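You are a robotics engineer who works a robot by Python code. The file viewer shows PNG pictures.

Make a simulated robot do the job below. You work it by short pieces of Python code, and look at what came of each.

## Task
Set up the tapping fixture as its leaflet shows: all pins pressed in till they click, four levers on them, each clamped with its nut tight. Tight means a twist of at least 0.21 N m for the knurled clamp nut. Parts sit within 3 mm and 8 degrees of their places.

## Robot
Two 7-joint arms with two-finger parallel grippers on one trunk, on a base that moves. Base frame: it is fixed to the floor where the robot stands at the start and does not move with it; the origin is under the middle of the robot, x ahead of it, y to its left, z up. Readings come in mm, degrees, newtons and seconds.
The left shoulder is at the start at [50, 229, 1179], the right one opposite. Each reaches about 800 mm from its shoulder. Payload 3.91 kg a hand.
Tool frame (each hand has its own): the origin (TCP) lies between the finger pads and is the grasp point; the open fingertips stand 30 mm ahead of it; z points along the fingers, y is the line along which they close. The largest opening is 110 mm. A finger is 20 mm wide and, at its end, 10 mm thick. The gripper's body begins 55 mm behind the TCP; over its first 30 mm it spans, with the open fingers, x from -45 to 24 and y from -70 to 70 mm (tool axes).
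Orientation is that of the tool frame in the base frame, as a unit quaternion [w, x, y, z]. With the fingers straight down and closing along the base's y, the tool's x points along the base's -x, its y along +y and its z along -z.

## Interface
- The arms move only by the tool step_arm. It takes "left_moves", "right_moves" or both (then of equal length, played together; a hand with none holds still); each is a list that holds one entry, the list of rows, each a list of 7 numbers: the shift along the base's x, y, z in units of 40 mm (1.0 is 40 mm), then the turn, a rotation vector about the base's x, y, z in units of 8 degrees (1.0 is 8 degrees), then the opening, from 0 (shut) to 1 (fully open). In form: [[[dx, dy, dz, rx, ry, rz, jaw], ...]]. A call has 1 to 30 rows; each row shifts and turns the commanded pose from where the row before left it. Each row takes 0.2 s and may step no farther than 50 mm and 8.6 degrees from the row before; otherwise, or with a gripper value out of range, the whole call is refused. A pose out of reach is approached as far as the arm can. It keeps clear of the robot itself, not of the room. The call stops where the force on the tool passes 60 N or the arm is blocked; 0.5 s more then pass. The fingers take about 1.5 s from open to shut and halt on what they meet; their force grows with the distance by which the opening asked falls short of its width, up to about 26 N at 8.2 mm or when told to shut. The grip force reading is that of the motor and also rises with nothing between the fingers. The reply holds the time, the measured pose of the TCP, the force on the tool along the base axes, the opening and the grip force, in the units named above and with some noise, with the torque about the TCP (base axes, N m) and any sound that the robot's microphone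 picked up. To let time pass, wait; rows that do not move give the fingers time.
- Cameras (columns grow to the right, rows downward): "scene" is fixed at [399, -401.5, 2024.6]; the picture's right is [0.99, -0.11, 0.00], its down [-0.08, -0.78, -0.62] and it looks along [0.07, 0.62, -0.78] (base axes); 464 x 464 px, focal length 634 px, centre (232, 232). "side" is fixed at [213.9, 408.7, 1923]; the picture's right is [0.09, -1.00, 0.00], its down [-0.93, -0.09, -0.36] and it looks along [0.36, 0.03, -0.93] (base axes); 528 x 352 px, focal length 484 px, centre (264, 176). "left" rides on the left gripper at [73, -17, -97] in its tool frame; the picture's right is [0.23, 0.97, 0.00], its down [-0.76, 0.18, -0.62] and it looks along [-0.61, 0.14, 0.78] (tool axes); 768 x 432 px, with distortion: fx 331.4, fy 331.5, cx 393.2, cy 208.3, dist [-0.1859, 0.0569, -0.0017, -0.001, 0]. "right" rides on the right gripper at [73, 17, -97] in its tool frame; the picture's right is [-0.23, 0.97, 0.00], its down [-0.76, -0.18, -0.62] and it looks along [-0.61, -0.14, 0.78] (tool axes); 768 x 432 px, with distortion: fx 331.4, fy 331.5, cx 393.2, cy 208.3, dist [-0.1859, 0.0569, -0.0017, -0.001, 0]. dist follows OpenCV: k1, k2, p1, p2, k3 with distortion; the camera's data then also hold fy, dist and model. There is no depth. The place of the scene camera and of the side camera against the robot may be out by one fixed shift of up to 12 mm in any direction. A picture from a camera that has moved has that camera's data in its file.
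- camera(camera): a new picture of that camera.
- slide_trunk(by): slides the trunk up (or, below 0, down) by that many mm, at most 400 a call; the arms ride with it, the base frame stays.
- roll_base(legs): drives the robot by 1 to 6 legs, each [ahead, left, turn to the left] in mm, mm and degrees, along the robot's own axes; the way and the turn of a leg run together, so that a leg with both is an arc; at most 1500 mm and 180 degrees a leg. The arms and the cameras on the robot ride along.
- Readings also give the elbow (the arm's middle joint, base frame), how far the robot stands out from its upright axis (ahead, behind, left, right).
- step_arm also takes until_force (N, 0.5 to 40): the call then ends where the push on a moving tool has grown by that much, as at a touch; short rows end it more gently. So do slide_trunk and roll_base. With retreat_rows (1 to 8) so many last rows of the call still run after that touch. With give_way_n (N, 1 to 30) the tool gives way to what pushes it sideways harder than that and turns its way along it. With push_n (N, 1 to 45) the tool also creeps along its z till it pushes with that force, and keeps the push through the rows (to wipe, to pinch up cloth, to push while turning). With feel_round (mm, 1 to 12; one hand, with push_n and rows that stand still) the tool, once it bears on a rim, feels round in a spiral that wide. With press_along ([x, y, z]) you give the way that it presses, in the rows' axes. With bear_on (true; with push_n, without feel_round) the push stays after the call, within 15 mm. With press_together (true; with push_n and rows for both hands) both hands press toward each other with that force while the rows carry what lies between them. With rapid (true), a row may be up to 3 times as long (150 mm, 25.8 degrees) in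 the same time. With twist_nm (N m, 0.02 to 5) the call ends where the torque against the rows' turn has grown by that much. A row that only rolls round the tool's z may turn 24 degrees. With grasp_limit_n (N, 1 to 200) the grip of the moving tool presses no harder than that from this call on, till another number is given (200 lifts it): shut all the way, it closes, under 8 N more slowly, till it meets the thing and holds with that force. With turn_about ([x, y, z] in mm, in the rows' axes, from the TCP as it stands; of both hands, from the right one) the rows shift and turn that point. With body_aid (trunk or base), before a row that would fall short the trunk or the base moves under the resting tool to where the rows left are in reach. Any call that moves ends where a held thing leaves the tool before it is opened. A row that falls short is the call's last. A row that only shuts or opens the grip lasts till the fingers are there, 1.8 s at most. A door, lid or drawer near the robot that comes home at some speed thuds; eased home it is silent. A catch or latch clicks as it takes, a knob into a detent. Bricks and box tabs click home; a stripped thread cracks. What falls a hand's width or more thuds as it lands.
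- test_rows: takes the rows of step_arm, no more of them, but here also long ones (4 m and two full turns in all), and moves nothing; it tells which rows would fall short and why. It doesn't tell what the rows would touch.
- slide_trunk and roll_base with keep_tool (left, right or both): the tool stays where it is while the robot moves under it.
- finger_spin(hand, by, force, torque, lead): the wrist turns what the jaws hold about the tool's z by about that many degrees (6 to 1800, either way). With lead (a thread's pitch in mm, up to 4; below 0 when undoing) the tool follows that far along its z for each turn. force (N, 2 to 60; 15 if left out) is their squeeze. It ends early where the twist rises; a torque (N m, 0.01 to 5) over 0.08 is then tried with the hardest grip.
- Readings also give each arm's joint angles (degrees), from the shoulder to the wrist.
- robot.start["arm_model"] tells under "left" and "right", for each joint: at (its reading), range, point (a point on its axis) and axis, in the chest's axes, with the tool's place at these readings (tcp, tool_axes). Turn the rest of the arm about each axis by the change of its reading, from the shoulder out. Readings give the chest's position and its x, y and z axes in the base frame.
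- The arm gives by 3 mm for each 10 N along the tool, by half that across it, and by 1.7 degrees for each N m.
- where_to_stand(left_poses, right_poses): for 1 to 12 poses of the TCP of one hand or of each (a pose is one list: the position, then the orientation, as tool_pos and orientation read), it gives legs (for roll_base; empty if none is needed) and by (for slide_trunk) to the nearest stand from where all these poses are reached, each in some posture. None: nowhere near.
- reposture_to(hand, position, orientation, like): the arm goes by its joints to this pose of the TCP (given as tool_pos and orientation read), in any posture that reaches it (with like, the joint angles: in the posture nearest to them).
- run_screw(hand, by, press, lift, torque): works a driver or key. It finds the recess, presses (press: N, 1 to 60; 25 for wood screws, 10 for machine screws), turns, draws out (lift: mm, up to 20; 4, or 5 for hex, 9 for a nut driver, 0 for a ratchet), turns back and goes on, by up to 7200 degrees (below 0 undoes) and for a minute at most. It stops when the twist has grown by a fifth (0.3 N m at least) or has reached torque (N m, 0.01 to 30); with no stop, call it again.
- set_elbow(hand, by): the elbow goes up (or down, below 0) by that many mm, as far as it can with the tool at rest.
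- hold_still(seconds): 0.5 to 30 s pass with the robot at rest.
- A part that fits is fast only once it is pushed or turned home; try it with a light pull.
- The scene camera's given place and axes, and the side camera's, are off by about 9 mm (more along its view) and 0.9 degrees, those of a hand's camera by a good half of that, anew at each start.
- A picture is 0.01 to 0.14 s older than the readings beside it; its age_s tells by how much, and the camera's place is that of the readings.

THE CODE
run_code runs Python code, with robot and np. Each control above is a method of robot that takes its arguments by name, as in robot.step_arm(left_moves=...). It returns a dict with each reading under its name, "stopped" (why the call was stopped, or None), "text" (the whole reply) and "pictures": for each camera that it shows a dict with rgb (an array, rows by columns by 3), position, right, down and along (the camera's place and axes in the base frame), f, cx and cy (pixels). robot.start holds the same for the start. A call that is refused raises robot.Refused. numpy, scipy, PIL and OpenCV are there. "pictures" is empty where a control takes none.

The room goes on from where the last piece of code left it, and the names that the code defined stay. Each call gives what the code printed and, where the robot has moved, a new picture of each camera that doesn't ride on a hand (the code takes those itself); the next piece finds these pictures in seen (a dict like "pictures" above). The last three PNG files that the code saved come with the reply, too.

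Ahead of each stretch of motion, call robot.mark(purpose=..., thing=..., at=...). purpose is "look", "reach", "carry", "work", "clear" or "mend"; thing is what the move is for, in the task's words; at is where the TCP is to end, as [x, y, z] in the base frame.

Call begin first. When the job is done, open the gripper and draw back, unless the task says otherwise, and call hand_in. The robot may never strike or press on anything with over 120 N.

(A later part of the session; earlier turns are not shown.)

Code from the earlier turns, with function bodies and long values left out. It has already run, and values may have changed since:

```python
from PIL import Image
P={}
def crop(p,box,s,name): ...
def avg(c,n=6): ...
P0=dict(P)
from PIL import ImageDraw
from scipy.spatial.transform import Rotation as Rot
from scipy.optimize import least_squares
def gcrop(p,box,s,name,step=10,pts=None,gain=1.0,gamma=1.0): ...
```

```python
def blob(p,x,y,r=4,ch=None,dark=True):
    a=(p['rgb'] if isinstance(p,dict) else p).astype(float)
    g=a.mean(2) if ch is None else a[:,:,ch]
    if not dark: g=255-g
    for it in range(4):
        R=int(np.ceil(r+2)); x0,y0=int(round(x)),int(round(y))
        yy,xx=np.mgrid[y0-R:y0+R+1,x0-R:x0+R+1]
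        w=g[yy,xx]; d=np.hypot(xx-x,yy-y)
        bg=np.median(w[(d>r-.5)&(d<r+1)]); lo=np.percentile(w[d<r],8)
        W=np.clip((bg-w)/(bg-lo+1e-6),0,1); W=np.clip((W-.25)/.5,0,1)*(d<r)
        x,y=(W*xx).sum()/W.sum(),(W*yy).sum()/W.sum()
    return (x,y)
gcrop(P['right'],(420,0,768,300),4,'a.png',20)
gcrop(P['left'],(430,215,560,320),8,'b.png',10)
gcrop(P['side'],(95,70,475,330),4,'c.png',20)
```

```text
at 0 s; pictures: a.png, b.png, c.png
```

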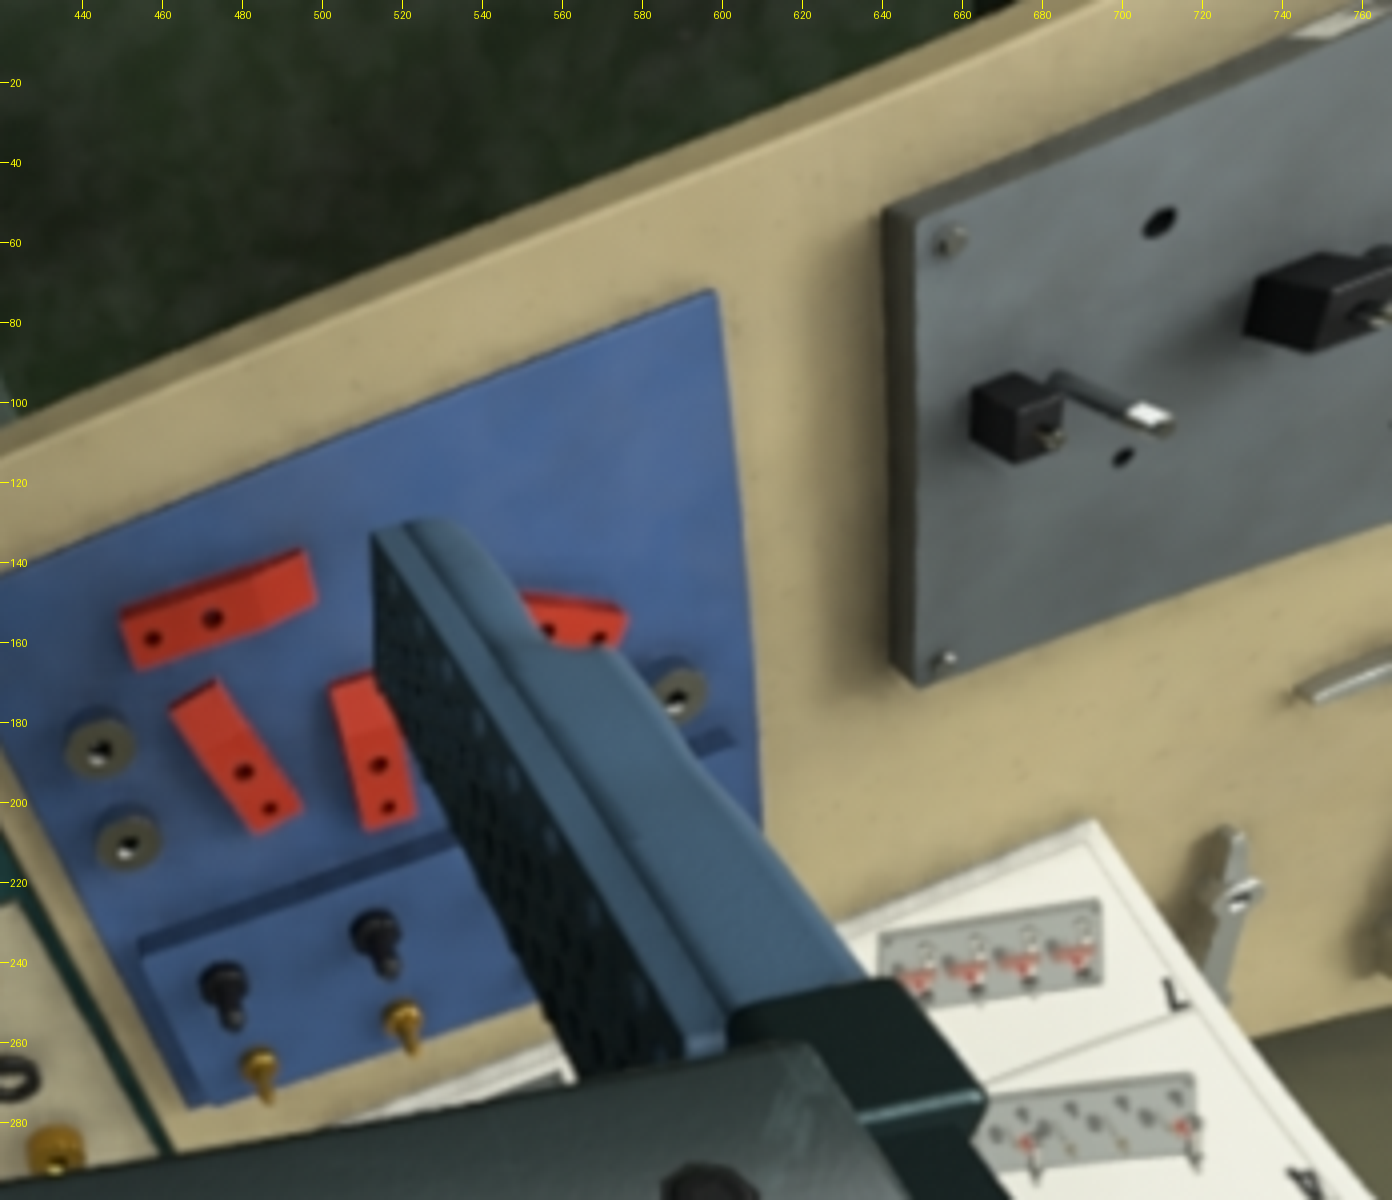

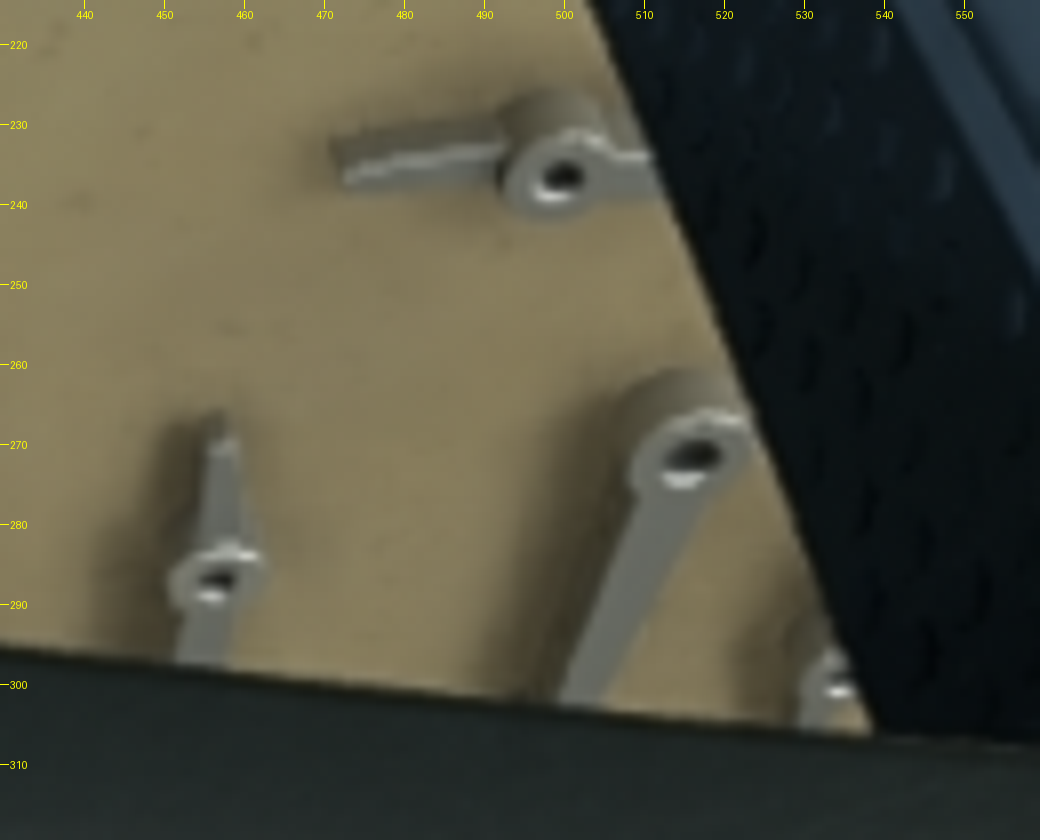

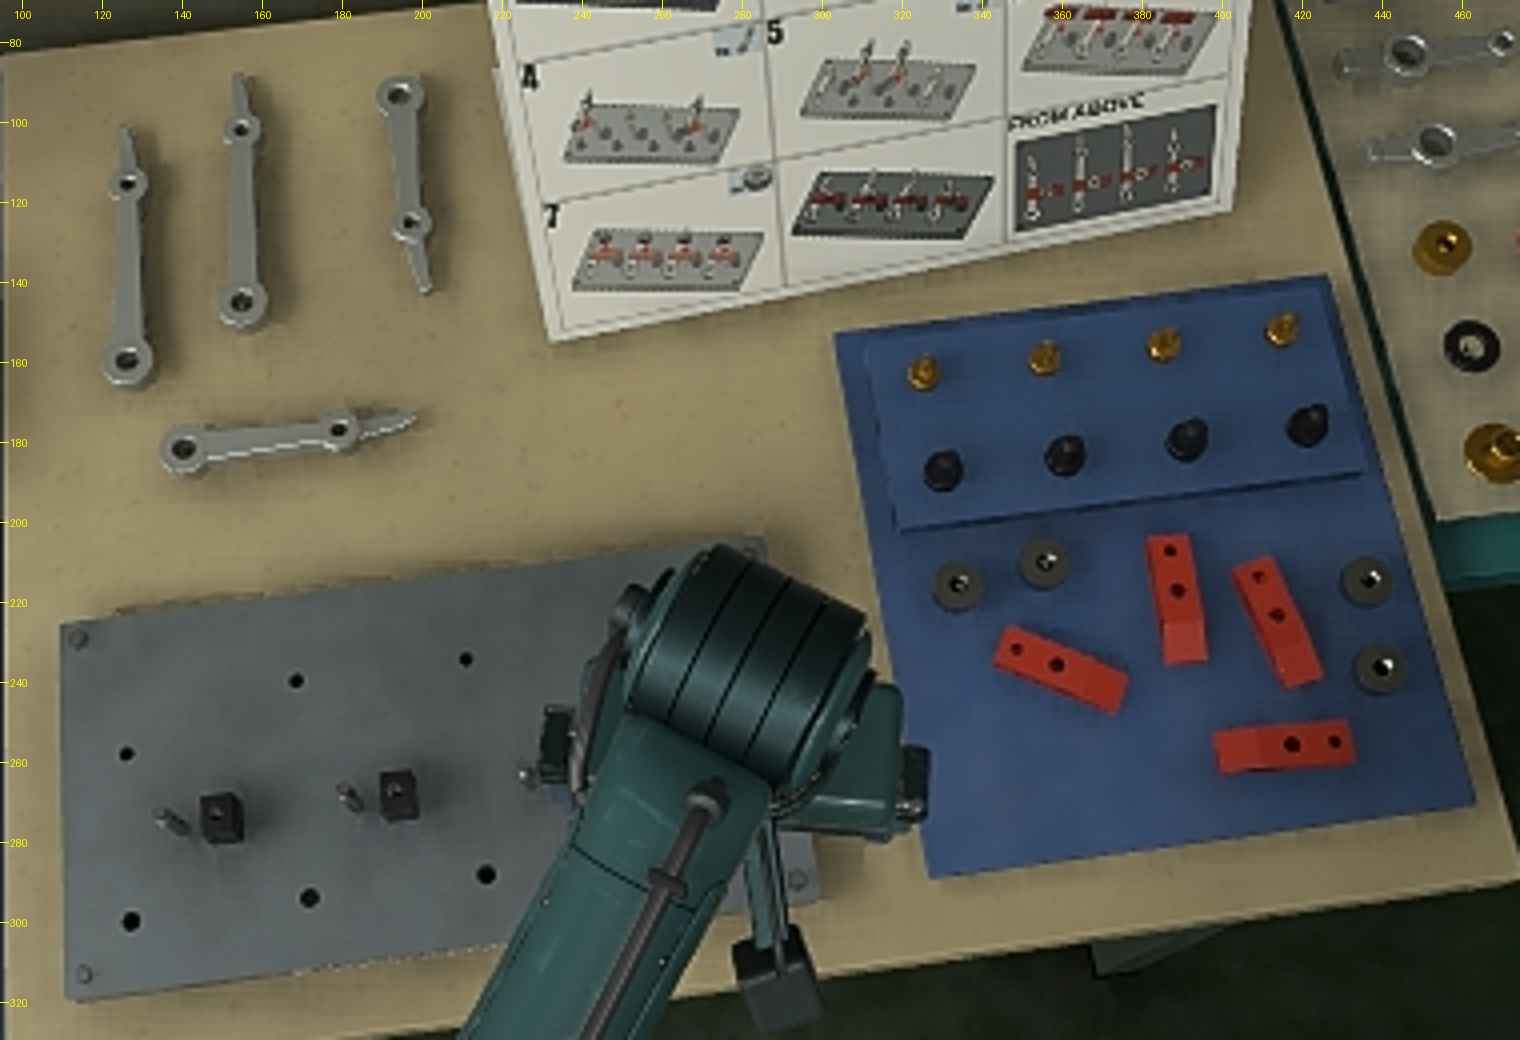

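```python
CAL={c:np.zeros(6) for c in ['scene','side','left','right']}  # cam frame: dt(mm), drot(deg)
def campose(p,c,cal=None,ex=None):
    d=(CAL if cal is None else cal)[c]
    R=np.array([p['right'],p['down'],p['along']]).T
    U,_,Vt=np.linalg.svd(R); R=U@Vt
    t=np.array(p['position'])+R@d[:3]
    R=R@Rot.from_rotvec(np.radians(d[3:])).as_matrix()
    if ex is None: ex=p.get('ex')
    if ex is not None:
        t=t+ex[:3]; R=Rot.from_rotvec(np.radians(ex[3:])).as_matrix()@R
    return R,t
def projRt(p,R,t,X):
    X=np.atleast_2d(X); q=(X-t)@R
    x,y=q[:,0]/q[:,2],q[:,1]/q[:,2]
    if 'dist' in p:
        k1,k2,p1,p2,k3=p['dist']; r2=x*x+y*y; k=1+k1*r2+k2*r2**2+k3*r2**3
        x,y=x*k+2*p1*x*y+p2*(r2+2*x*x), y*k+p1*(r2+2*y*y)+2*p2*x*y
    return np.c_[p['f']*x+p['cx']-.5,p.get('fy',p['f'])*y+p['cy']-.5]
def proj(p,X,cal=None,ex=None):
    R,t=campose(p,p['cam'],cal,ex); return projRt(p,R,t,X)
def ray(p,uv):
    R,t=campose(p,p['cam'])
    xd=(uv[0]+.5-p['cx'])/p['f']; yd=(uv[1]+.5-p['cy'])/p.get('fy',p['f'])
    x,y=xd,yd
    if 'dist' in p:
        k1,k2,p1,p2,k3=p['dist']
        for i in range(60):
            r2=x*x+y*y; k=1+k1*r2+k2*r2**2+k3*r2**3
            x,y=(xd-2*p1*x*y-p2*(r2+2*x*x))/k,(yd-p1*(r2+2*y*y)-2*p2*x*y)/k
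    d=R@np.array([x,y,1.]); return t,d/np.linalg.norm(d)
def onz(p,uv,z):
    t,d=ray(p,uv); return t+d*(z-t[2])/d[2]
def tri(*obs):
    A=np.zeros((3,3));b=np.zeros(3)
    for p,uv in obs:
        t,d=ray(p,uv); M=np.eye(3)-np.outer(d,d); A+=M;b+=M@t
    return np.linalg.solve(A,b)
V={}
for c in P0: P0[c]['cam']=c; V[c+'0']=P0[c]
OBS={}
def addb(v,d,r=4,ch=None,sig=.3):
    for k,(x,y) in d.items():
        uv=blob(V[v],x,y,r,ch) if r else (x,y)
        if np.hypot(uv[0]-x,uv[1]-y)>2.5: print('far',v,k,uv)
        OBS[(v,k)]=(np.array(uv),sig)
addb('side0',dict(B1=(127,299.7),B2=(171.7,294),B3=(216,288),S1=(126,258),S2=(168.5,239.5),S3=(211,234)),4)
addb('side0',dict(Am=(417.5,255.5),Ae=(428,255),Bm=(413.6,223),Be=(409,213.7),Cm=(389,217),Ce=(387,207),Dm=(358.7,235.7),De=(348.7,232)),3.2,0)
addb('side0',dict(L1b=(126.3,159.5),L1s=(126.4,115.4),L2b=(155,145),L2s=(154.7,101.9),L3b=(194.4,93.3),L3s=(197.2,125),L4b=(140.4,181.7),L4s=(179.3,176.8)),0,sig=.5)
addb('scene0',dict(B3=(166.3,218),B4=(177.7,249),S2=(202.5,177.5),S3=(214.7,205.4),S4=(215.7,238.6)),4)
addb('scene0',dict(Am=(235.4,387),Ae=(238.8,398),Bm=(272.4,379.8),Be=(282.4,374),Cm=(272.4,353.5),Ce=(283.6,350.8),Dm=(243.6,326.6),De=(245.8,316.8)),3.3,0)
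addb('scene0',dict(L1b=(268.2,136.3),L1s=(310.4,127.2),L2b=(288.8,152),L2s=(332,142.5),L3s=(320,176.6),L4b=(250.7,149.8),L4s=(263.3,174.2),N1=(259,300),N2=(270.7,319),N3=(288.6,402),N4=(263,407.5)),0,sig=.5)
addb('left0',dict(B4=(411,65.4),B3=(494.5,68),B2=(570.7,73.3),B1=(639,79.2)),7)
addb('left0',dict(S4=(408.6,138.2),S3=(479,158.8),S2=(545.6,160),S1=(613,144)),5)
addb('left0',dict(Am=(126.7,87),Ae=(109.3,86.8),Bm=(143.3,139.8),Be=(152.8,154.4)),5,0)
addb('left0',dict(N1=(268.6,163.8),N3=(111.4,150.5),N4=(96.6,116.8),L4s=(499.4,237.2),L3s=(456.4,287.5),L2b=(515.8,272)),0,sig=.7)
addb('right0',dict(B4=(709.4,55)),7)
addb('right0',dict(S4=(700.3,113.6)),4.5)
addb('right0',dict(Am=(472.7,154.2),Ae=(457.7,159),Bm=(480.7,192.4),Be=(487,201.5),Cm=(514.2,190.6),Ce=(516.6,201.2)),4,0)
addb('right0',dict(N1=(588.8,174.4),N3=(451.5,210.8),N4=(444.4,187.3),De=(569.2,158.8)),0,sig=.7)
PT={}
ZG={'plate':['B1','B2','B3','B4','S1','S2','S3','S4'],'strap':['Am','Ae','Bm','Be','Cm','Ce','Dm','De'],'lev':['L1b','L1s','L2b','L2s','L3b','L3s','L4b','L4s'],'nut':['N1','N2','N3','N4']}
PRI=[]  # (name, axis, value, sigma)
EXTRA=[]
def bundle(verbose=True,exs=(.3,.06)):
    names=sorted({k for v,k in OBS}); cams=list(CAL)
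    views=[v for v in V if any(o[0]==v for o in OBS)]
    hv=[v for v in views if V[v]['cam'] in('left','right')]
    for k in names:
        if k not in PT:
            o=[(V[v],OBS[(v,kk)][0]) for v,kk in OBS if kk==k]
            PT[k]=tri(*o) if len(o)>1 else onz(*o[0],930)
    idx={k:i for i,k in enumerate(names)}
    byv={v:([idx[k] for vv,k in OBS if vv==v],np.array([OBS[(vv,k)][0] for vv,k in OBS if vv==v]),np.array([OBS[(vv,k)][1] for vv,k in OBS if vv==v])) for v in views}
    def unpack(x):
        cal={c:x[6*i:6*i+6] for i,c in enumerate(cams)}
        ex={v:x[24+6*i:30+6*i] for i,v in enumerate(hv)}
        X=x[24+6*len(hv):].reshape(-1,3); return cal,ex,X
    def res(x):
        cal,ex,X=unpack(x); out=[]
        for v,(ii,uv,s) in byv.items():
            out.append(((proj(V[v],X[ii],cal,ex.get(v))-uv)/s[:,None]).ravel())
        for c in cams:
            out.append(cal[c]/(np.array([8,8,10,.6,.6,.6]) if c in('scene','side') else np.array([3,3,3.5,.35,.35,.35])))
        for v in hv: out.append(ex[v]/np.array([exs[0]]*3+[exs[1]]*3))
        for g,l in ZG.items():
            ii=[idx[k] for k in l if k in idx]
            if len(ii)>1: out.append((X[ii,2]-X[ii,2].mean())/.1)
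        out.append(np.array([(X[idx[k],a]-val)/s for k,a,val,s in PRI if k in idx]))
        for f in EXTRA: out.append(f(cal,X,idx))
        return np.concatenate(out)
    x0=np.concatenate([CAL[c] for c in cams]+[V[v].get('ex',np.zeros(6)) for v in hv]+[PT[k] for k in names])
    s=least_squares(res,x0,loss='soft_l1',f_scale=2,max_nfev=40)
    cal,ex,X=unpack(s.x)
    C=np.linalg.pinv(s.jac.T@s.jac); sd=np.sqrt(np.diag(C)); scal,_,sX=unpack(sd)
    for c in cams: CAL[c]=cal[c].copy()
    for v in hv: V[v]['ex']=ex[v].copy()
    for k in names: PT[k]=X[idx[k]].copy()
    if verbose:
        for c in cams: print(c,CAL[c],'+-',scal[c])
        for v,(ii,uv,sg) in byv.items():
            e=proj(V[v],X[ii])-uv; print(v,'rms %.2f max %.2f'%(np.sqrt((e**2).mean()),np.abs(e).max()),names[ii[np.abs(e).max(1).argmax()]],V[v].get('ex',''))
        for k in names:
            if verbose is True or k in verbose: print(k,PT[k],sX[idx[k]])
bundle()
```

```text
scene [-5.93 -0.43  5.29 -0.75  0.46 -0.01] +- [5.64 5.4  7.54 0.22 0.25 0.25]
side [-4.78 -1.5   4.63 -0.03  0.25 -0.02] +- [5.2  5.49 5.15 0.3  0.29 0.22]
left [ 0.21  1.03  3.59 -0.28  0.57  0.26] +- [2.54 2.39 3.07 0.21 0.22 0.2 ]
right [-2.29  0.18 -3.32  0.38  0.09 -0.31] +- [2.68 2.42 2.94 0.26 0.26 0.22]
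scene0 rms 0.10 max 0.29 Ce 
side0 rms 0.08 max 0.23 Ce 
left0 rms 0.11 max 0.40 L3s [ 0.02  0.01 -0.01  0.02 -0.    0.  ]
right0 rms 0.25 max 0.92 Ce [-0.02 -0.02  0.02 -0.    0.01  0.01]
Ae [468.52  77.1  888.95] [3.44 2.86 4.77]
Am [464.84  99.76 888.94] [3.4  2.78 4.77]
B1 [314.9  701.24 893.46] [3.41 4.84 4.81]
B2 [335.32 611.49 893.45] [3.25 4.13 4.81]
B3 [355.75 521.83 893.46] [3.15 3.51 4.81]
B4 [376.27 431.93 893.45] [3.1  3.02 4.8 ]
Be [557.74 116.13 888.94] [3.92 2.87 4.77]
Bm [536.75 106.43 888.95] [3.79 2.87 4.77]
Ce [568.76 165.1  888.96] [3.97 2.84 4.77]
Cm [545.39 160.96 888.94] [3.83 2.79 4.77]
De [503.72 248.8  888.94] [3.57 2.76 4.77]
Dm [496.8  226.77 888.95] [3.55 2.73 4.77]
L1b [627.95 767.1  888.09] [4.86 5.66 5.08]
L1s [741.69 789.23 888.09] [5.64 6.04 5.08]
L2b [670.83 706.79 888.09] [5.02 5.25 5.08]
L2s [785.21 728.02 888.09] [5.85 5.66 5.08]
L3b [817.93 635.47 888.09] [6.17 5.1  5.08]
L3s [732.2  615.75 888.09] [5.33 4.71 5.08]
L4b [576.94 724.28 888.09] [4.49 5.25 5.08]
L4s [596.88 638.03 888.09] [4.45 4.61 5.08]
N1 [535.73 282.78 894.17] [3.78 2.85 4.78]
N2 [552.89 235.45 894.18] [3.95 3.08 4.78]
N3 [559.41  56.97 894.17] [4.   3.09 4.78]
N4 [510.51  51.52 894.18] [3.71 3.04 4.78]
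S1 [400.62 720.66 893.45] [3.64 5.05 4.81]
S2 [448.37 637.14 893.45] [3.66 4.4  4.81]
S3 [469.   547.64 893.45] [3.62 3.78 4.81]
S4 [462.13 451.56 893.45] [3.48 3.19 4.81]
at 0 s; pictures: none, as the robot has not moved
```

```python
def montage(ims,name,cols=2):
    w=max(i.width for i in ims);h=max(i.height for i in ims); rows=(len(ims)+cols-1)//cols
    M=Image.new('RGB',(w*cols,h*rows))
    for i,im in enumerate(ims): M.paste(im,((i%cols)*w,(i//cols)*h))
    M.save(name)
print('mat corner',tri((V['side0'],(326.8,289)),(V['scene0'],(183.5,309.3)),(V['right0'],(598,72))))
print('mat corner',tri((V['side0'],(303,152.6)),(V['scene0'],(323.3,267.7)),(V['left0'],(318.5,245.2))))
print('plate bottom',tri((V['scene0'],(173.8,286.3)),(V['right0'],(640,51.5))))
print('rack corner',tri((V['side0'],(434.8,187)),(V['scene0'],(323.8,399.6)),(V['right0'],(455.3,238.8))))
print('stud4 top',tri((V['left0'],(385,120)),(V['scene0'],(200,240)),(V['right0'],(710,106.5))))
print('heel pin4 top',tri((V['left0'],(363.4,115.3)),(V['right0'],(683,109.5))))
montage([gcrop(V['left0'],(255,190,305,250),12,None,gamma=.6),gcrop(V['right0'],(465,220,535,280),12,None,gamma=.6),gcrop(V['scene0'],(275,270,345,330),12,None,gamma=.6),gcrop(V['side0'],(315,145,375,200),12,None,gamma=.6)],'a.png')
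crop(P['side'],(325,5,415,70),14,'b.png')
```

```text
mat corner [378.6  289.08 874.58]
mat corner [689.44 359.93 876.12]
plate bottom [361.31 350.34 870.96]
rack corner [626.82  56.64 889.36]
stud4 top [425.16 414.41 941.32]
heel pin4 top [431.36 391.87 925.14]
at 0 s; pictures: a.png, b.png
```

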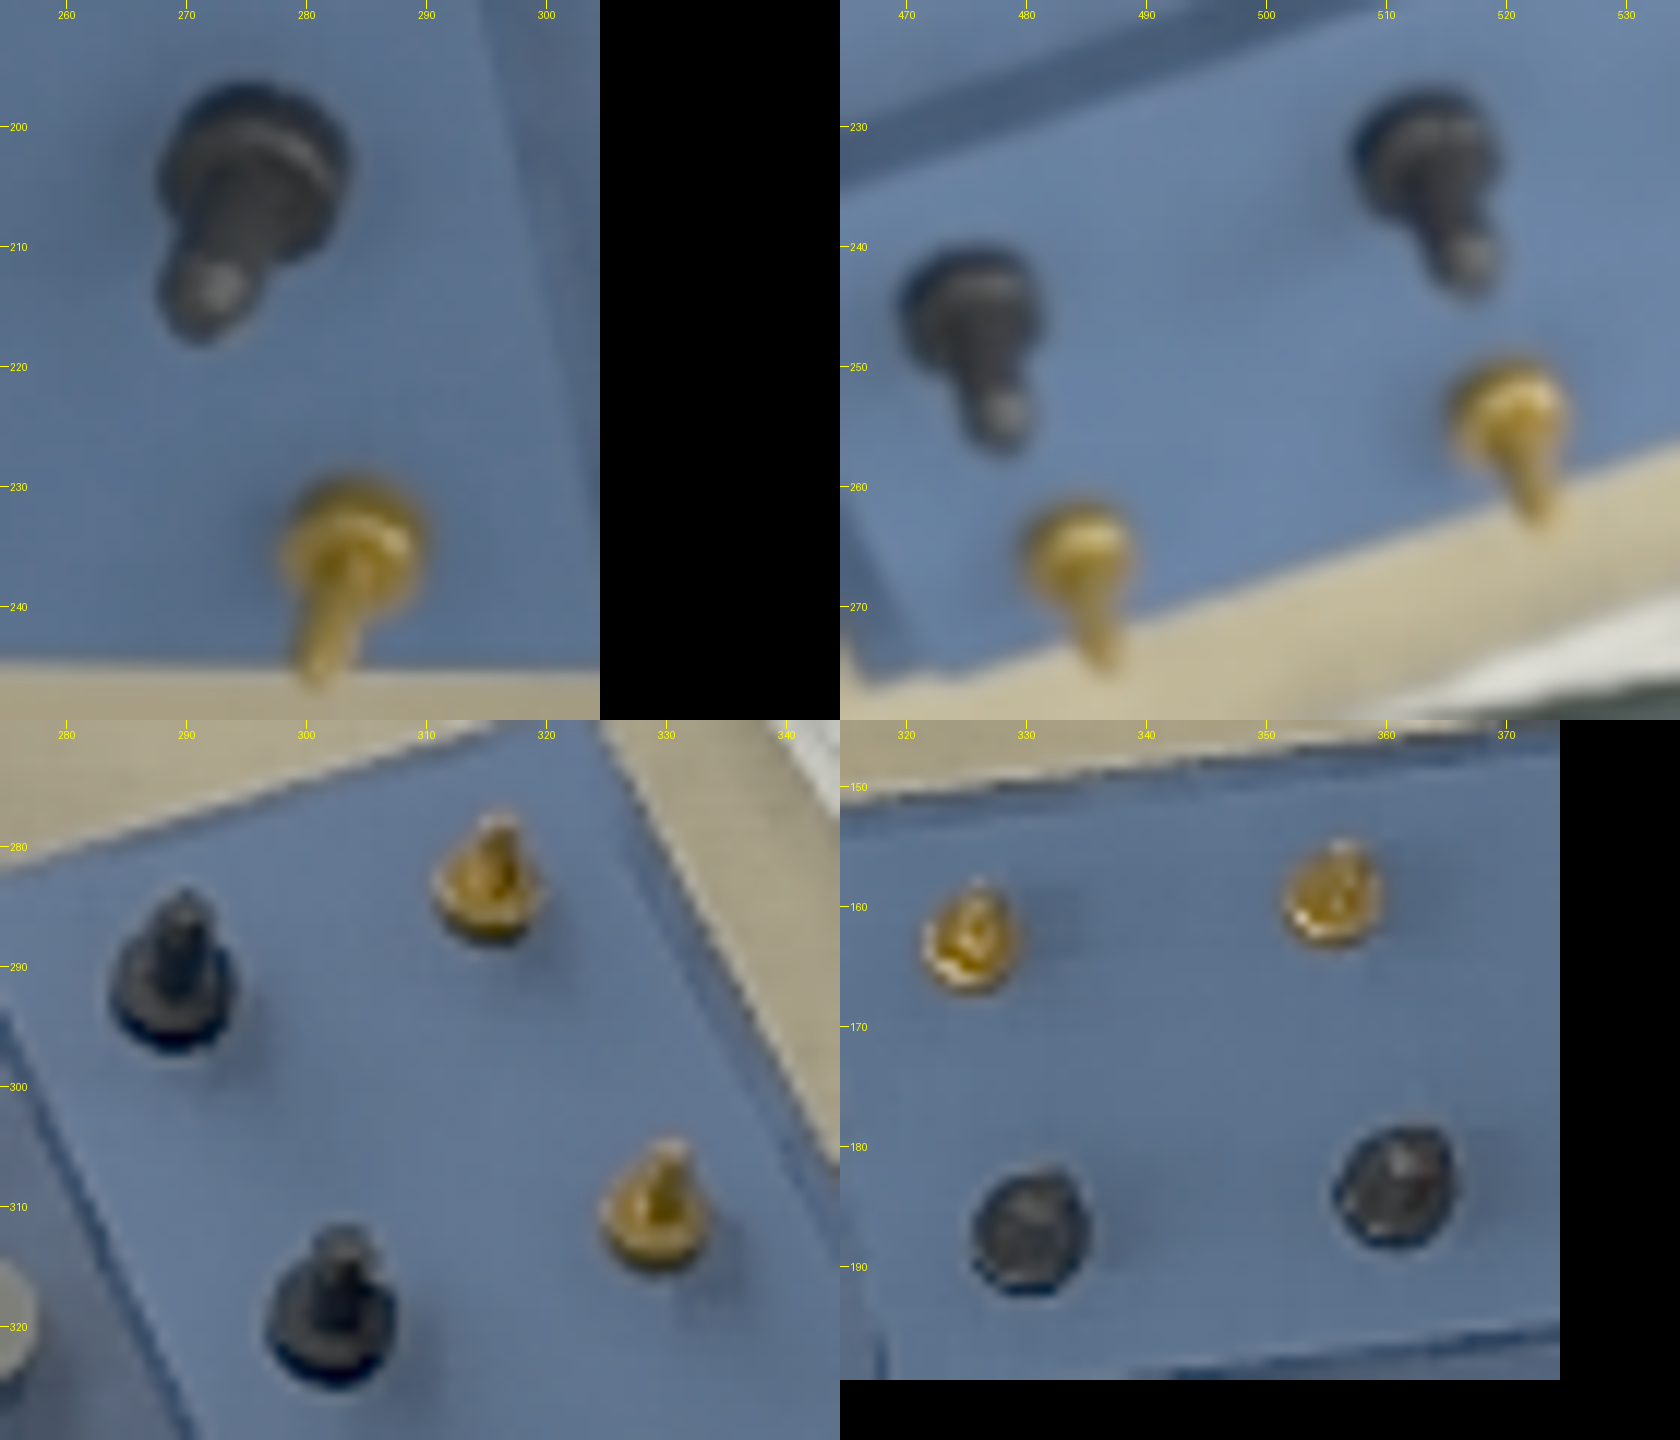

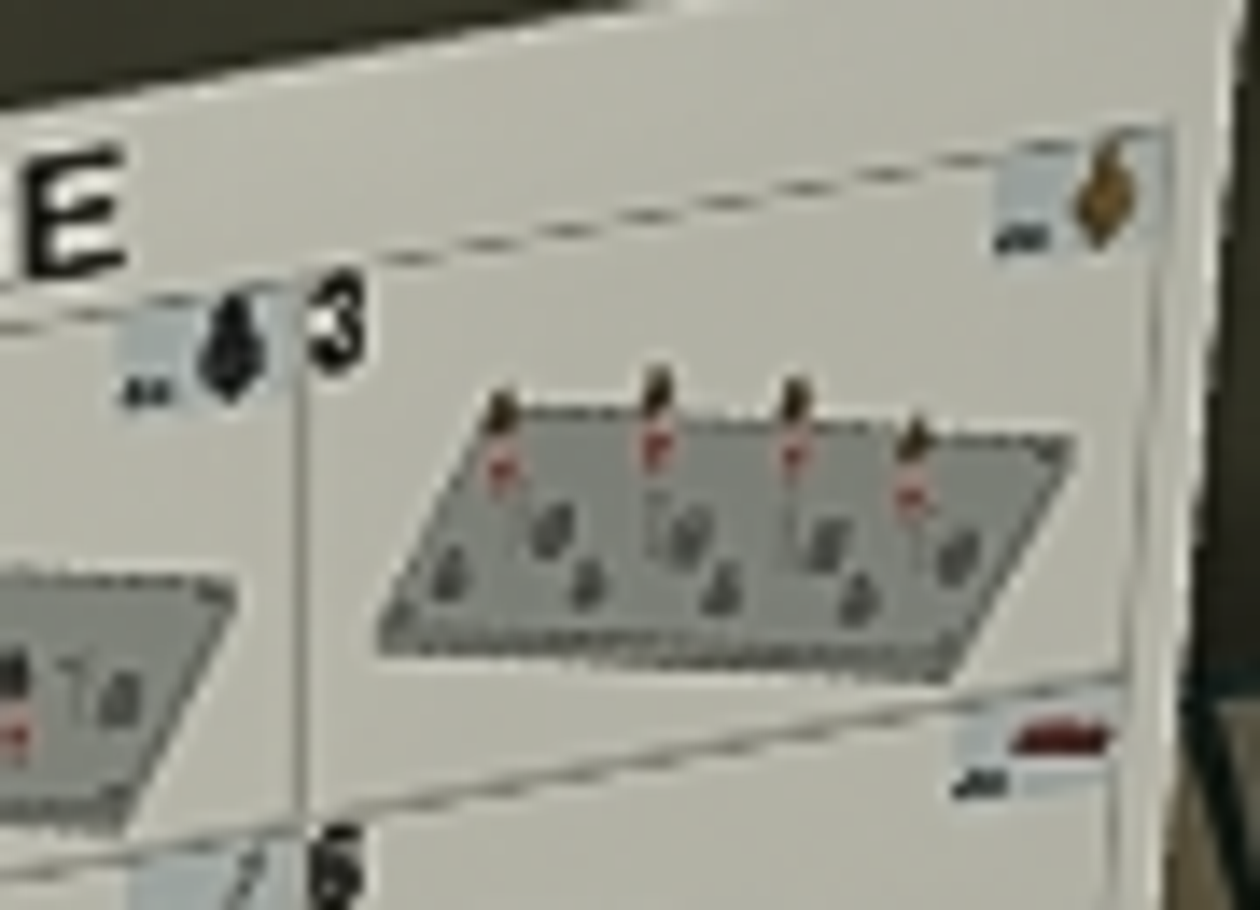

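```python
th=np.arctan2(*(PT['B1']-PT['B4'])[[0,1]]*[-1,1]); print(np.degrees(th))
U=np.array([np.cos(th),np.sin(th),0]);W=np.array([-np.sin(th),np.cos(th),0])
def uv(X): return np.array([X@U,X@W,X[2]])
S=V['side0']
for n,q in dict(fr=(476,290),fl=(97,341),bl=(95,84),leafBL=(232.5,155),leafBR=(402,122)).items(): print(n,uv(onz(S,q,873)))
print('leaf TL',uv(tri((S,(210,33)),(V['scene0'],(376,109)))))
for n,q in dict(k1=(330.3,187),k2=(361,183.3),k3=(391.5,179.7),k4=(421.5,176),g1=(325.4,163),g2=(355.4,159),g3=(385.4,155.6),g4=(415,152)).items():
    PT[n]=onz(S,q,894); print(n,PT[n],uv(PT[n]))
for k in ['B1','B4','L1b','L1s','L2b','L2s','L3b','L3s','L4b','L4s','N4']: print(k,uv(PT[k]))
print('leg foot',uv(onz(V['right0'],(400,39),0)))
def Rtool(yaw,tilt=None):
    R=Rot.from_euler('z',yaw,degrees=True)*Rot.from_quat([0,1,0,0])
    return R
def quat(R): q=R.as_quat(); return [float(q[3]),float(q[0]),float(q[1]),float(q[2])]
def pose(X,yaw): return [float(a) for a in X]+quat(Rtool(yaw))
Y=np.degrees(th)
z=np.array([0,0,30.])
lev=[pose((PT['L1b']+PT['L1s'])/2+z,Y),pose((PT['L2b']+PT['L2s'])/2+z,Y),pose((PT['L3b']*.3+.7*PT['L3s'])+z,Y),pose(PT['S1']+z,Y),pose(PT['S4']+z,Y)]
pins=[pose(PT[k]+z,Y) for k in ['g4','g1','N4','B1','S1','B4']]
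print(robot.where_to_stand(left_poses=lev)['text'])
print(robot.where_to_stand(left_poses=lev,right_poses=pins)['text'])
print(robot.where_to_stand(left_poses=pins)['text'])
print(robot.where_to_stand(left_poses=pins+lev)['text'])
pts=np.vstack([proj(V['scene0'],[[295*np.cos(a),295*np.sin(a),zz] for a in np.linspace(0,6.28,60)]) for zz in (0,300)])
gcrop(V['scene0'],(0,0,232,464),3,'a.png',20,pts=pts,gamma=.6)
gcrop(V['right0'],(100,0,768,300),2,'b.png',20,gamma=.5)
```

```text
12.836758665335104
fr [ 389.96 -117.07  873.  ]
fl [391.76 682.87 873.  ]
bl [1006.7   683.66  873.  ]
leafBL [769.15 363.22 873.  ]
leafBR [803.03 -54.77 873.  ]
leaf TL [ 919.44  376.87 1133.72]
k1 [602.62 293.99 894.  ] [652.87 152.76 894.  ]
k2 [618.07 225.13 894.  ] [652.64  82.18 894.  ]
k3 [633.34 156.26 894.  ] [652.23  11.65 894.  ]
k4 [648.85  88.09 894.  ] [652.2  -58.27 894.  ]
g1 [660.33 307.71 894.  ] [712.19 153.32 894.  ]
g2 [676.88 239.17 894.  ] [713.1   82.81 894.  ]
g3 [692.03 170.13 894.  ] [712.54  12.13 894.  ]
g4 [707.7  101.59 894.  ] [712.58 -58.18 894.  ]
B1 [462.83 613.75 893.46]
B4 [462.83 337.53 893.45]
L1b [782.69 608.41 888.09]
L1s [898.5  604.72 888.09]
L2b [811.09 540.08 888.09]
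L2s [927.33 535.37 888.09]
L3b [938.67 437.86 888.09]
L3s [850.7  437.69 888.09]
L4b [723.44 577.99 888.09]
L4s [723.71 489.47 888.09]
N4 [509.19 -63.19 894.18]
leg foot [436.73 -86.56   0.  ]
legs: [[75.0, 450.0, 0.0], [0.0, 0.0, -60.0]]
by: 100.0
legs: None
by: None
legs: [[75.0, 75.0, 0.0], [0.0, 0.0, -30.0]]
by: 0.0
legs: None
by: None
at 0 s; pictures: scene, side, a.png, b.png
```

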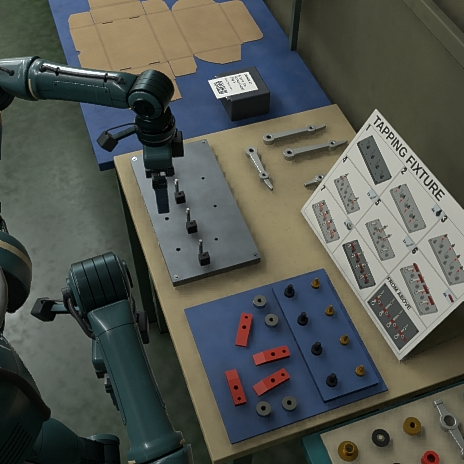

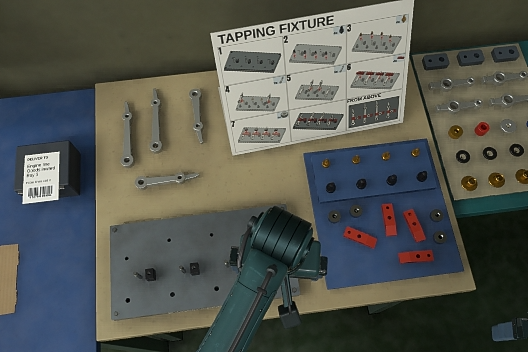

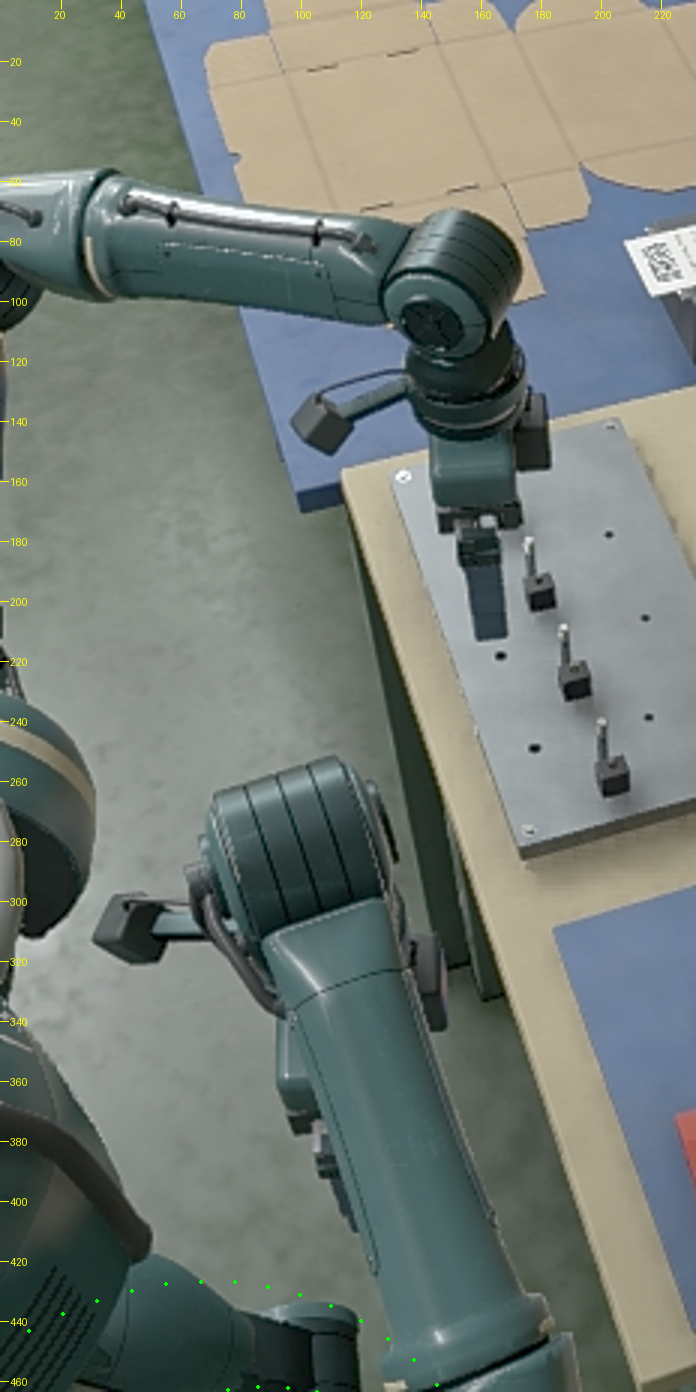

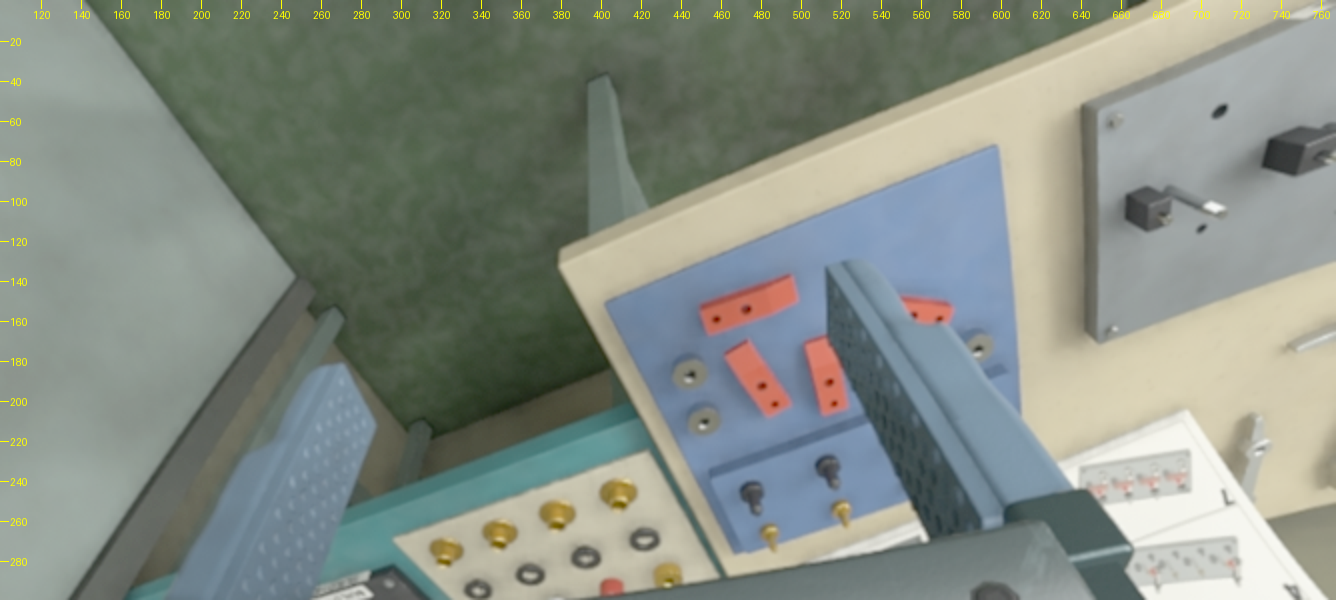

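```python
rs=[robot.camera(camera='left') for i in range(10)]
print(rs[0]['text']); print(rs[0].keys())
for r in rs: 
    p=r['pictures']['left']; print(p['position'],p['along']*100,r.get('left_tool_pos'),r.get('left_orientation'),r.get('time'))
import time
```

```text
taken
dict_keys(['stopped', 'text', 'taken', 'pictures'])
[ 284.7  385.6 1260.9] [ 60.58  14.09 -78.31] None None None
[ 284.7  385.6 1260.9] [ 60.58  14.09 -78.31] None None None
[ 284.7  385.6 1260.9] [ 60.58  14.09 -78.31] None None None
[ 284.7  385.6 1260.9] [ 60.58  14.09 -78.31] None None None
[ 284.7  385.6 1260.9] [ 60.58  14.09 -78.31] None None None
[ 284.7  385.6 1260.9] [ 60.58  14.09 -78.31] None None None
[ 284.7  385.6 1260.9] [ 60.58  14.09 -78.31] None None None
[ 284.7  385.6 1260.9] [ 60.58  14.09 -78.31] None None None
[ 284.7  385.6 1260.9] [ 60.58  14.09 -78.31] None None None
[ 284.7  385.6 1260.9] [ 60.58  14.09 -78.31] None None None
at 0 s; pictures: none, as the robot has not moved
```

```python
LOG=[]
def rd(r,show=True):
    global LAST
    LAST=r; LOG.append({k:v for k,v in r.items() if k!='pictures'})
    if show:
        q=r['left_orientation']; R=Rot.from_quat([q[1],q[2],q[3],q[0]])
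        e=(R*Rtool(0).inv()).as_euler('zyx',degrees=True)
        print('t',r['time'],'pos',r['left_tool_pos'],'yaw,ry,rx',e,'F',r['left_contact_force'],'T',r['left_torque'],'gap',r['left_finger_gap'],r['left_grasp_force'],'stop',r['stopped'])
        known=('time','left_','right_','trunk travel','robot x','stands out','chest')
        ex=[l for l in r['text'].split('\n') if not l.startswith(known)]
        if ex: print('   >>',' | '.join(ex))
    return r
def snap(name,c='left',n=4):
    p=avg(c,n); p['cam']=c; p['tool']=np.array(LAST['left_tool_pos']); p['q']=LAST['left_orientation']; p['gap']=LAST['left_finger_gap']; V[name]=p; return p
robot.mark(purpose='reach',thing='first black pin',at=[603,294,926])
r=rd(robot.roll_base(legs=[[16,77,-30]]))
print(r['text'])
snap('left1');snap('side1','side');snap('scene1','scene');snap('right1','right')
print(V['side1']['position'],V['scene1']['position'])
gcrop(V['left1'],(0,0,768,432),2,'a.png',20)
```

```text
t 2.1 pos [549.3, 238.1, 1163.5] yaw,ry,rx [-30.38   0.    -0.  ] F [-0.3, -0.3, 0.3] T [0.03, -0.02, -0.03] gap 110.1 0.1 stop None
time: 2.1
left_tool_pos: [549.3, 238.1, 1163.5]
left_orientation: [0.0, 0.262, 0.965, 0.0]
left_contact_force: [-0.3, -0.3, 0.3]
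left_torque: [0.03, -0.02, -0.03]
left_finger_gap: 110.1
left_grasp_force: 0.1
left_joint angles: [-2.5, 116.2, 16.9, 107.2, 119.2, -94.4, 22.8]
left_elbow: [358.1, 470.5, 1320.1]
right_tool_pos: [295.5, -54.2, 1210.8]
right_orientation: [0.0, 0.261, 0.965, 0.001]
right_contact_force: [-0.6, 0.3, 0.7]
right_torque: [-0.01, -0.03, -0.01]
right_finger_gap: 110.0
right_grasp_force: 0.1
right_joint angles: [105.5, 5.7, -61.7, 103.0, -66.2, 114.1, -73.6]
right_elbow: [212.1, -316.2, 1272.3]
trunk travel left (down, up): [-399.0, 104.0]
robot x, y, heading: [33.6, 69.6, -30.1]
stands out: [410.0, 295.0, 575.0, 305.0]
chest position: [36.0, 71.3, 1178.9]
chest axes: [[0.8633, -0.5047, 0.0], [0.5047, 0.8633, 0.0002], [-0.0001, -0.0002, 1.0]]
[ 213.9  408.7 1923. ] [ 399.  -401.5 2024.6]
at 2 s; pictures: scene, side, a.png
```

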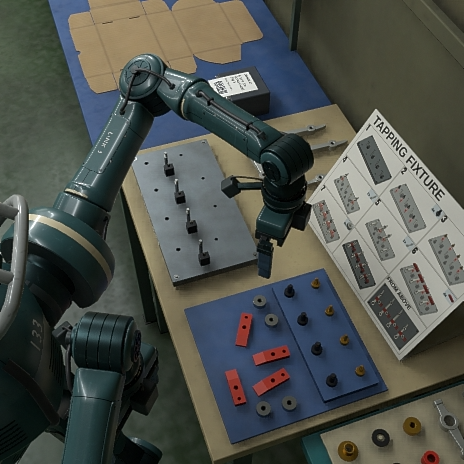

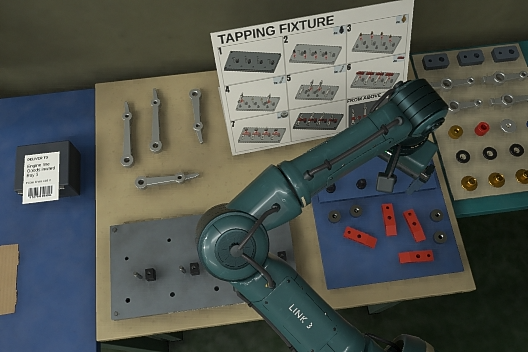

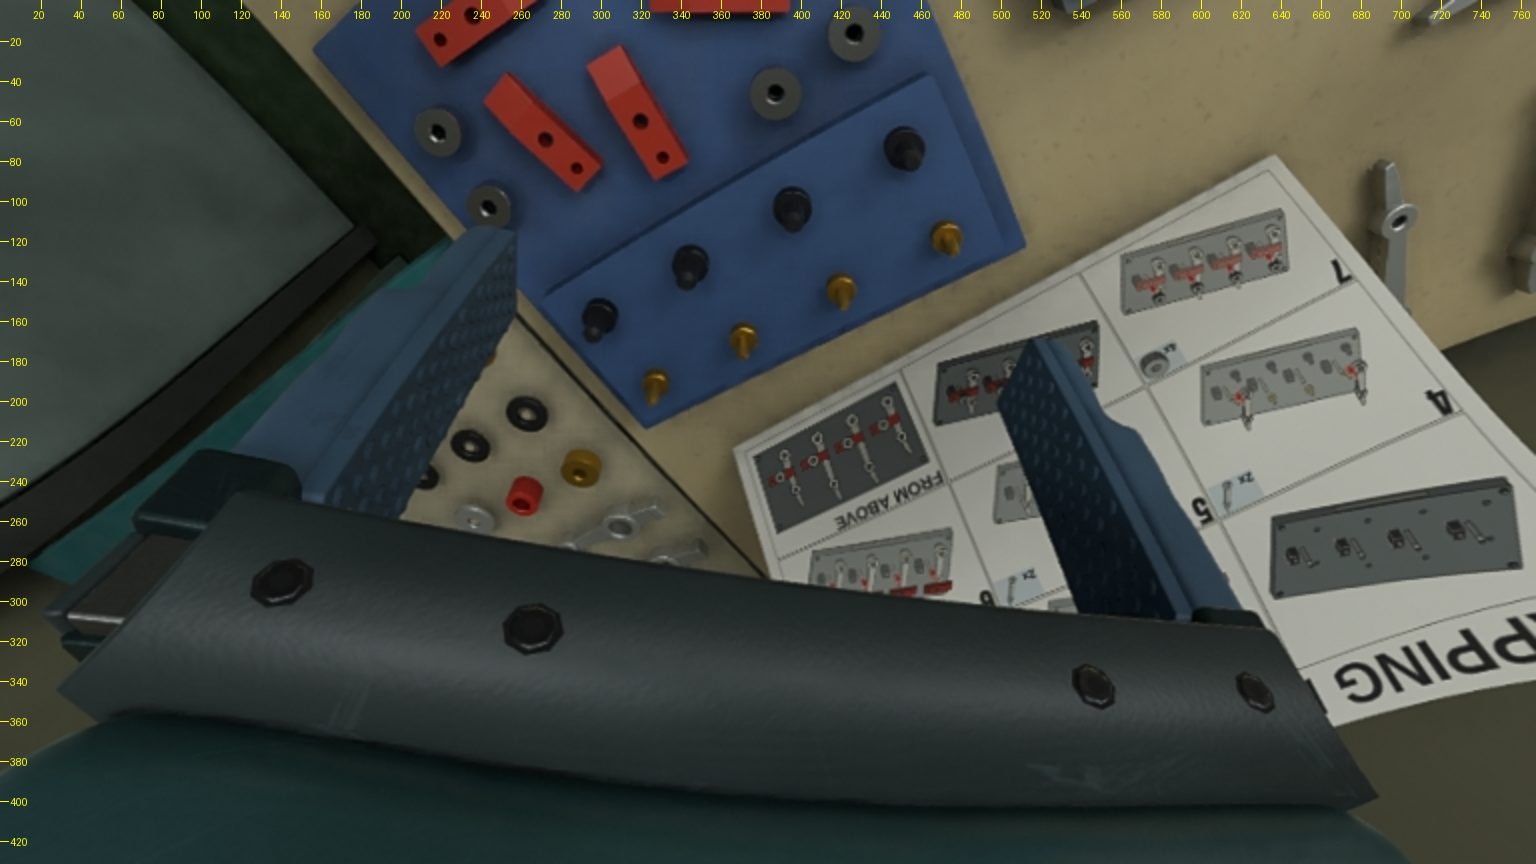

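```python
def Rq(q): return Rot.from_quat([q[1],q[2],q[3],q[0]])
V['left0']['tool']=np.array(robot.start['left_tool_pos']);V['left0']['q']=robot.start['left_orientation']
for v in ['left0','left1']:
    p=V[v];R=Rq(p['q']); print(R.inv().apply(p['position']-p['tool']),R.inv().apply(p['along'])*100,R.inv().apply(p['right'])*100)
HR={**{f'B{i}':5 for i in range(1,5)},**{f'S{i}':4 for i in range(1,5)},**{s+'m':4.5 for s in 'ABCD'},**{s+'e':3.7 for s in 'ABCD'}}
def auto(v,names,sig=.3,maxd=4):
    p=V[v]
    for k in names:
        q=proj(p,PT[k])[0]; R,t=campose(p,p['cam'])
        rr=np.hypot(*(proj(p,[PT[k]+HR[k]*np.array([np.cos(a),np.sin(a),0]) for a in np.arange(0,6.28,.4)])-q).T).max()
        r=rr*1.25+1.8
        H,Wd=p['rgb'].shape[:2]
        if not(r+4<q[0]<Wd-r-4 and r+4<q[1]<H-r-4): continue
        try: b=np.array(blob(p,*q,r,0 if k[1] in 'me' else None))
        except Exception as e: print('fail',k); continue
        ok=np.hypot(*(b-q))<maxd
        print(v,k,b,b-q,'' if ok else 'SKIP')
        if ok: OBS[(v,k)]=(b,sig)
auto('left1',['Ae','Bm','Be','Cm','Ce'])
auto('scene1',['B1','B2','B3','B4','S1','S2','S3','S4'])
auto('right1',['Ae','Am','Bm','Be','Cm','Ce'],maxd=0)
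im=gcrop(V['left1'],(360,170,480,280),8,None).rotate(205,resample=Image.BICUBIC);im.save('a.png')
gcrop(V['left1'],(190,0,510,220),5,'b.png',20,gamma=.7,pts=proj(V['left1'],[PT[k] for k in ['N1','N2','N3','N4','k1','k2','k3','k4','g1','g2','g3','g4']]))
```

```text
[ 72.  -19.  -96.6] [-60.58  14.09  78.31] [22.71 97.38  0.05]
[ 74.06 -17.22 -97.3 ] [-60.58  14.25  78.27] [22.88 97.34 -0.02]
left1 Ae [219.58  19.34] [-0.06 -1.18] 
left1 Bm [272.38  69.24] [ 0.11 -1.08] 
left1 Be [287.96  83.62] [-0.09 -0.98] 
left1 Cm [319.89  60.02] [ 0.28 -1.19] 
left1 Ce [330.99  78.25] [-0.2  -1.51] 
scene1 B1 [145.93 162.9 ] [-0.09 -0.08] 
scene1 B2 [155.66 189.71] [-0.19  0.06] 
scene1 B3 [166.45 218.11] [ 0.04 -0.14] 
scene1 B4 [177.71 249.02] [-0.11 -0.07] 
scene1 S1 [180.52 154.51] [ 0.05 -0.15] 
scene1 S2 [202.58 177.86] [ 0.03 -0.03] 
scene1 S3 [214.82 205.56] [0.12 0.01] 
scene1 S4 [215.87 238.63] [ 0.07 -0.01] 
right1 Ae [556.77  75.4 ] [-1.61 -1.03] SKIP
right1 Am [570.02  62.14] [-1.57 -1.29] SKIP
right1 Bm [596.3  99.7] [-1.22 -1.22] SKIP
right1 Be [613.8  111.01] [4.94 3.32] SKIP
right1 Cm [632.54  80.26] [-1.15 -1.26] SKIP
right1 Ce [647.17 100.2 ] [5.58 7.77] SKIP
at 2 s; pictures: a.png, b.png
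```

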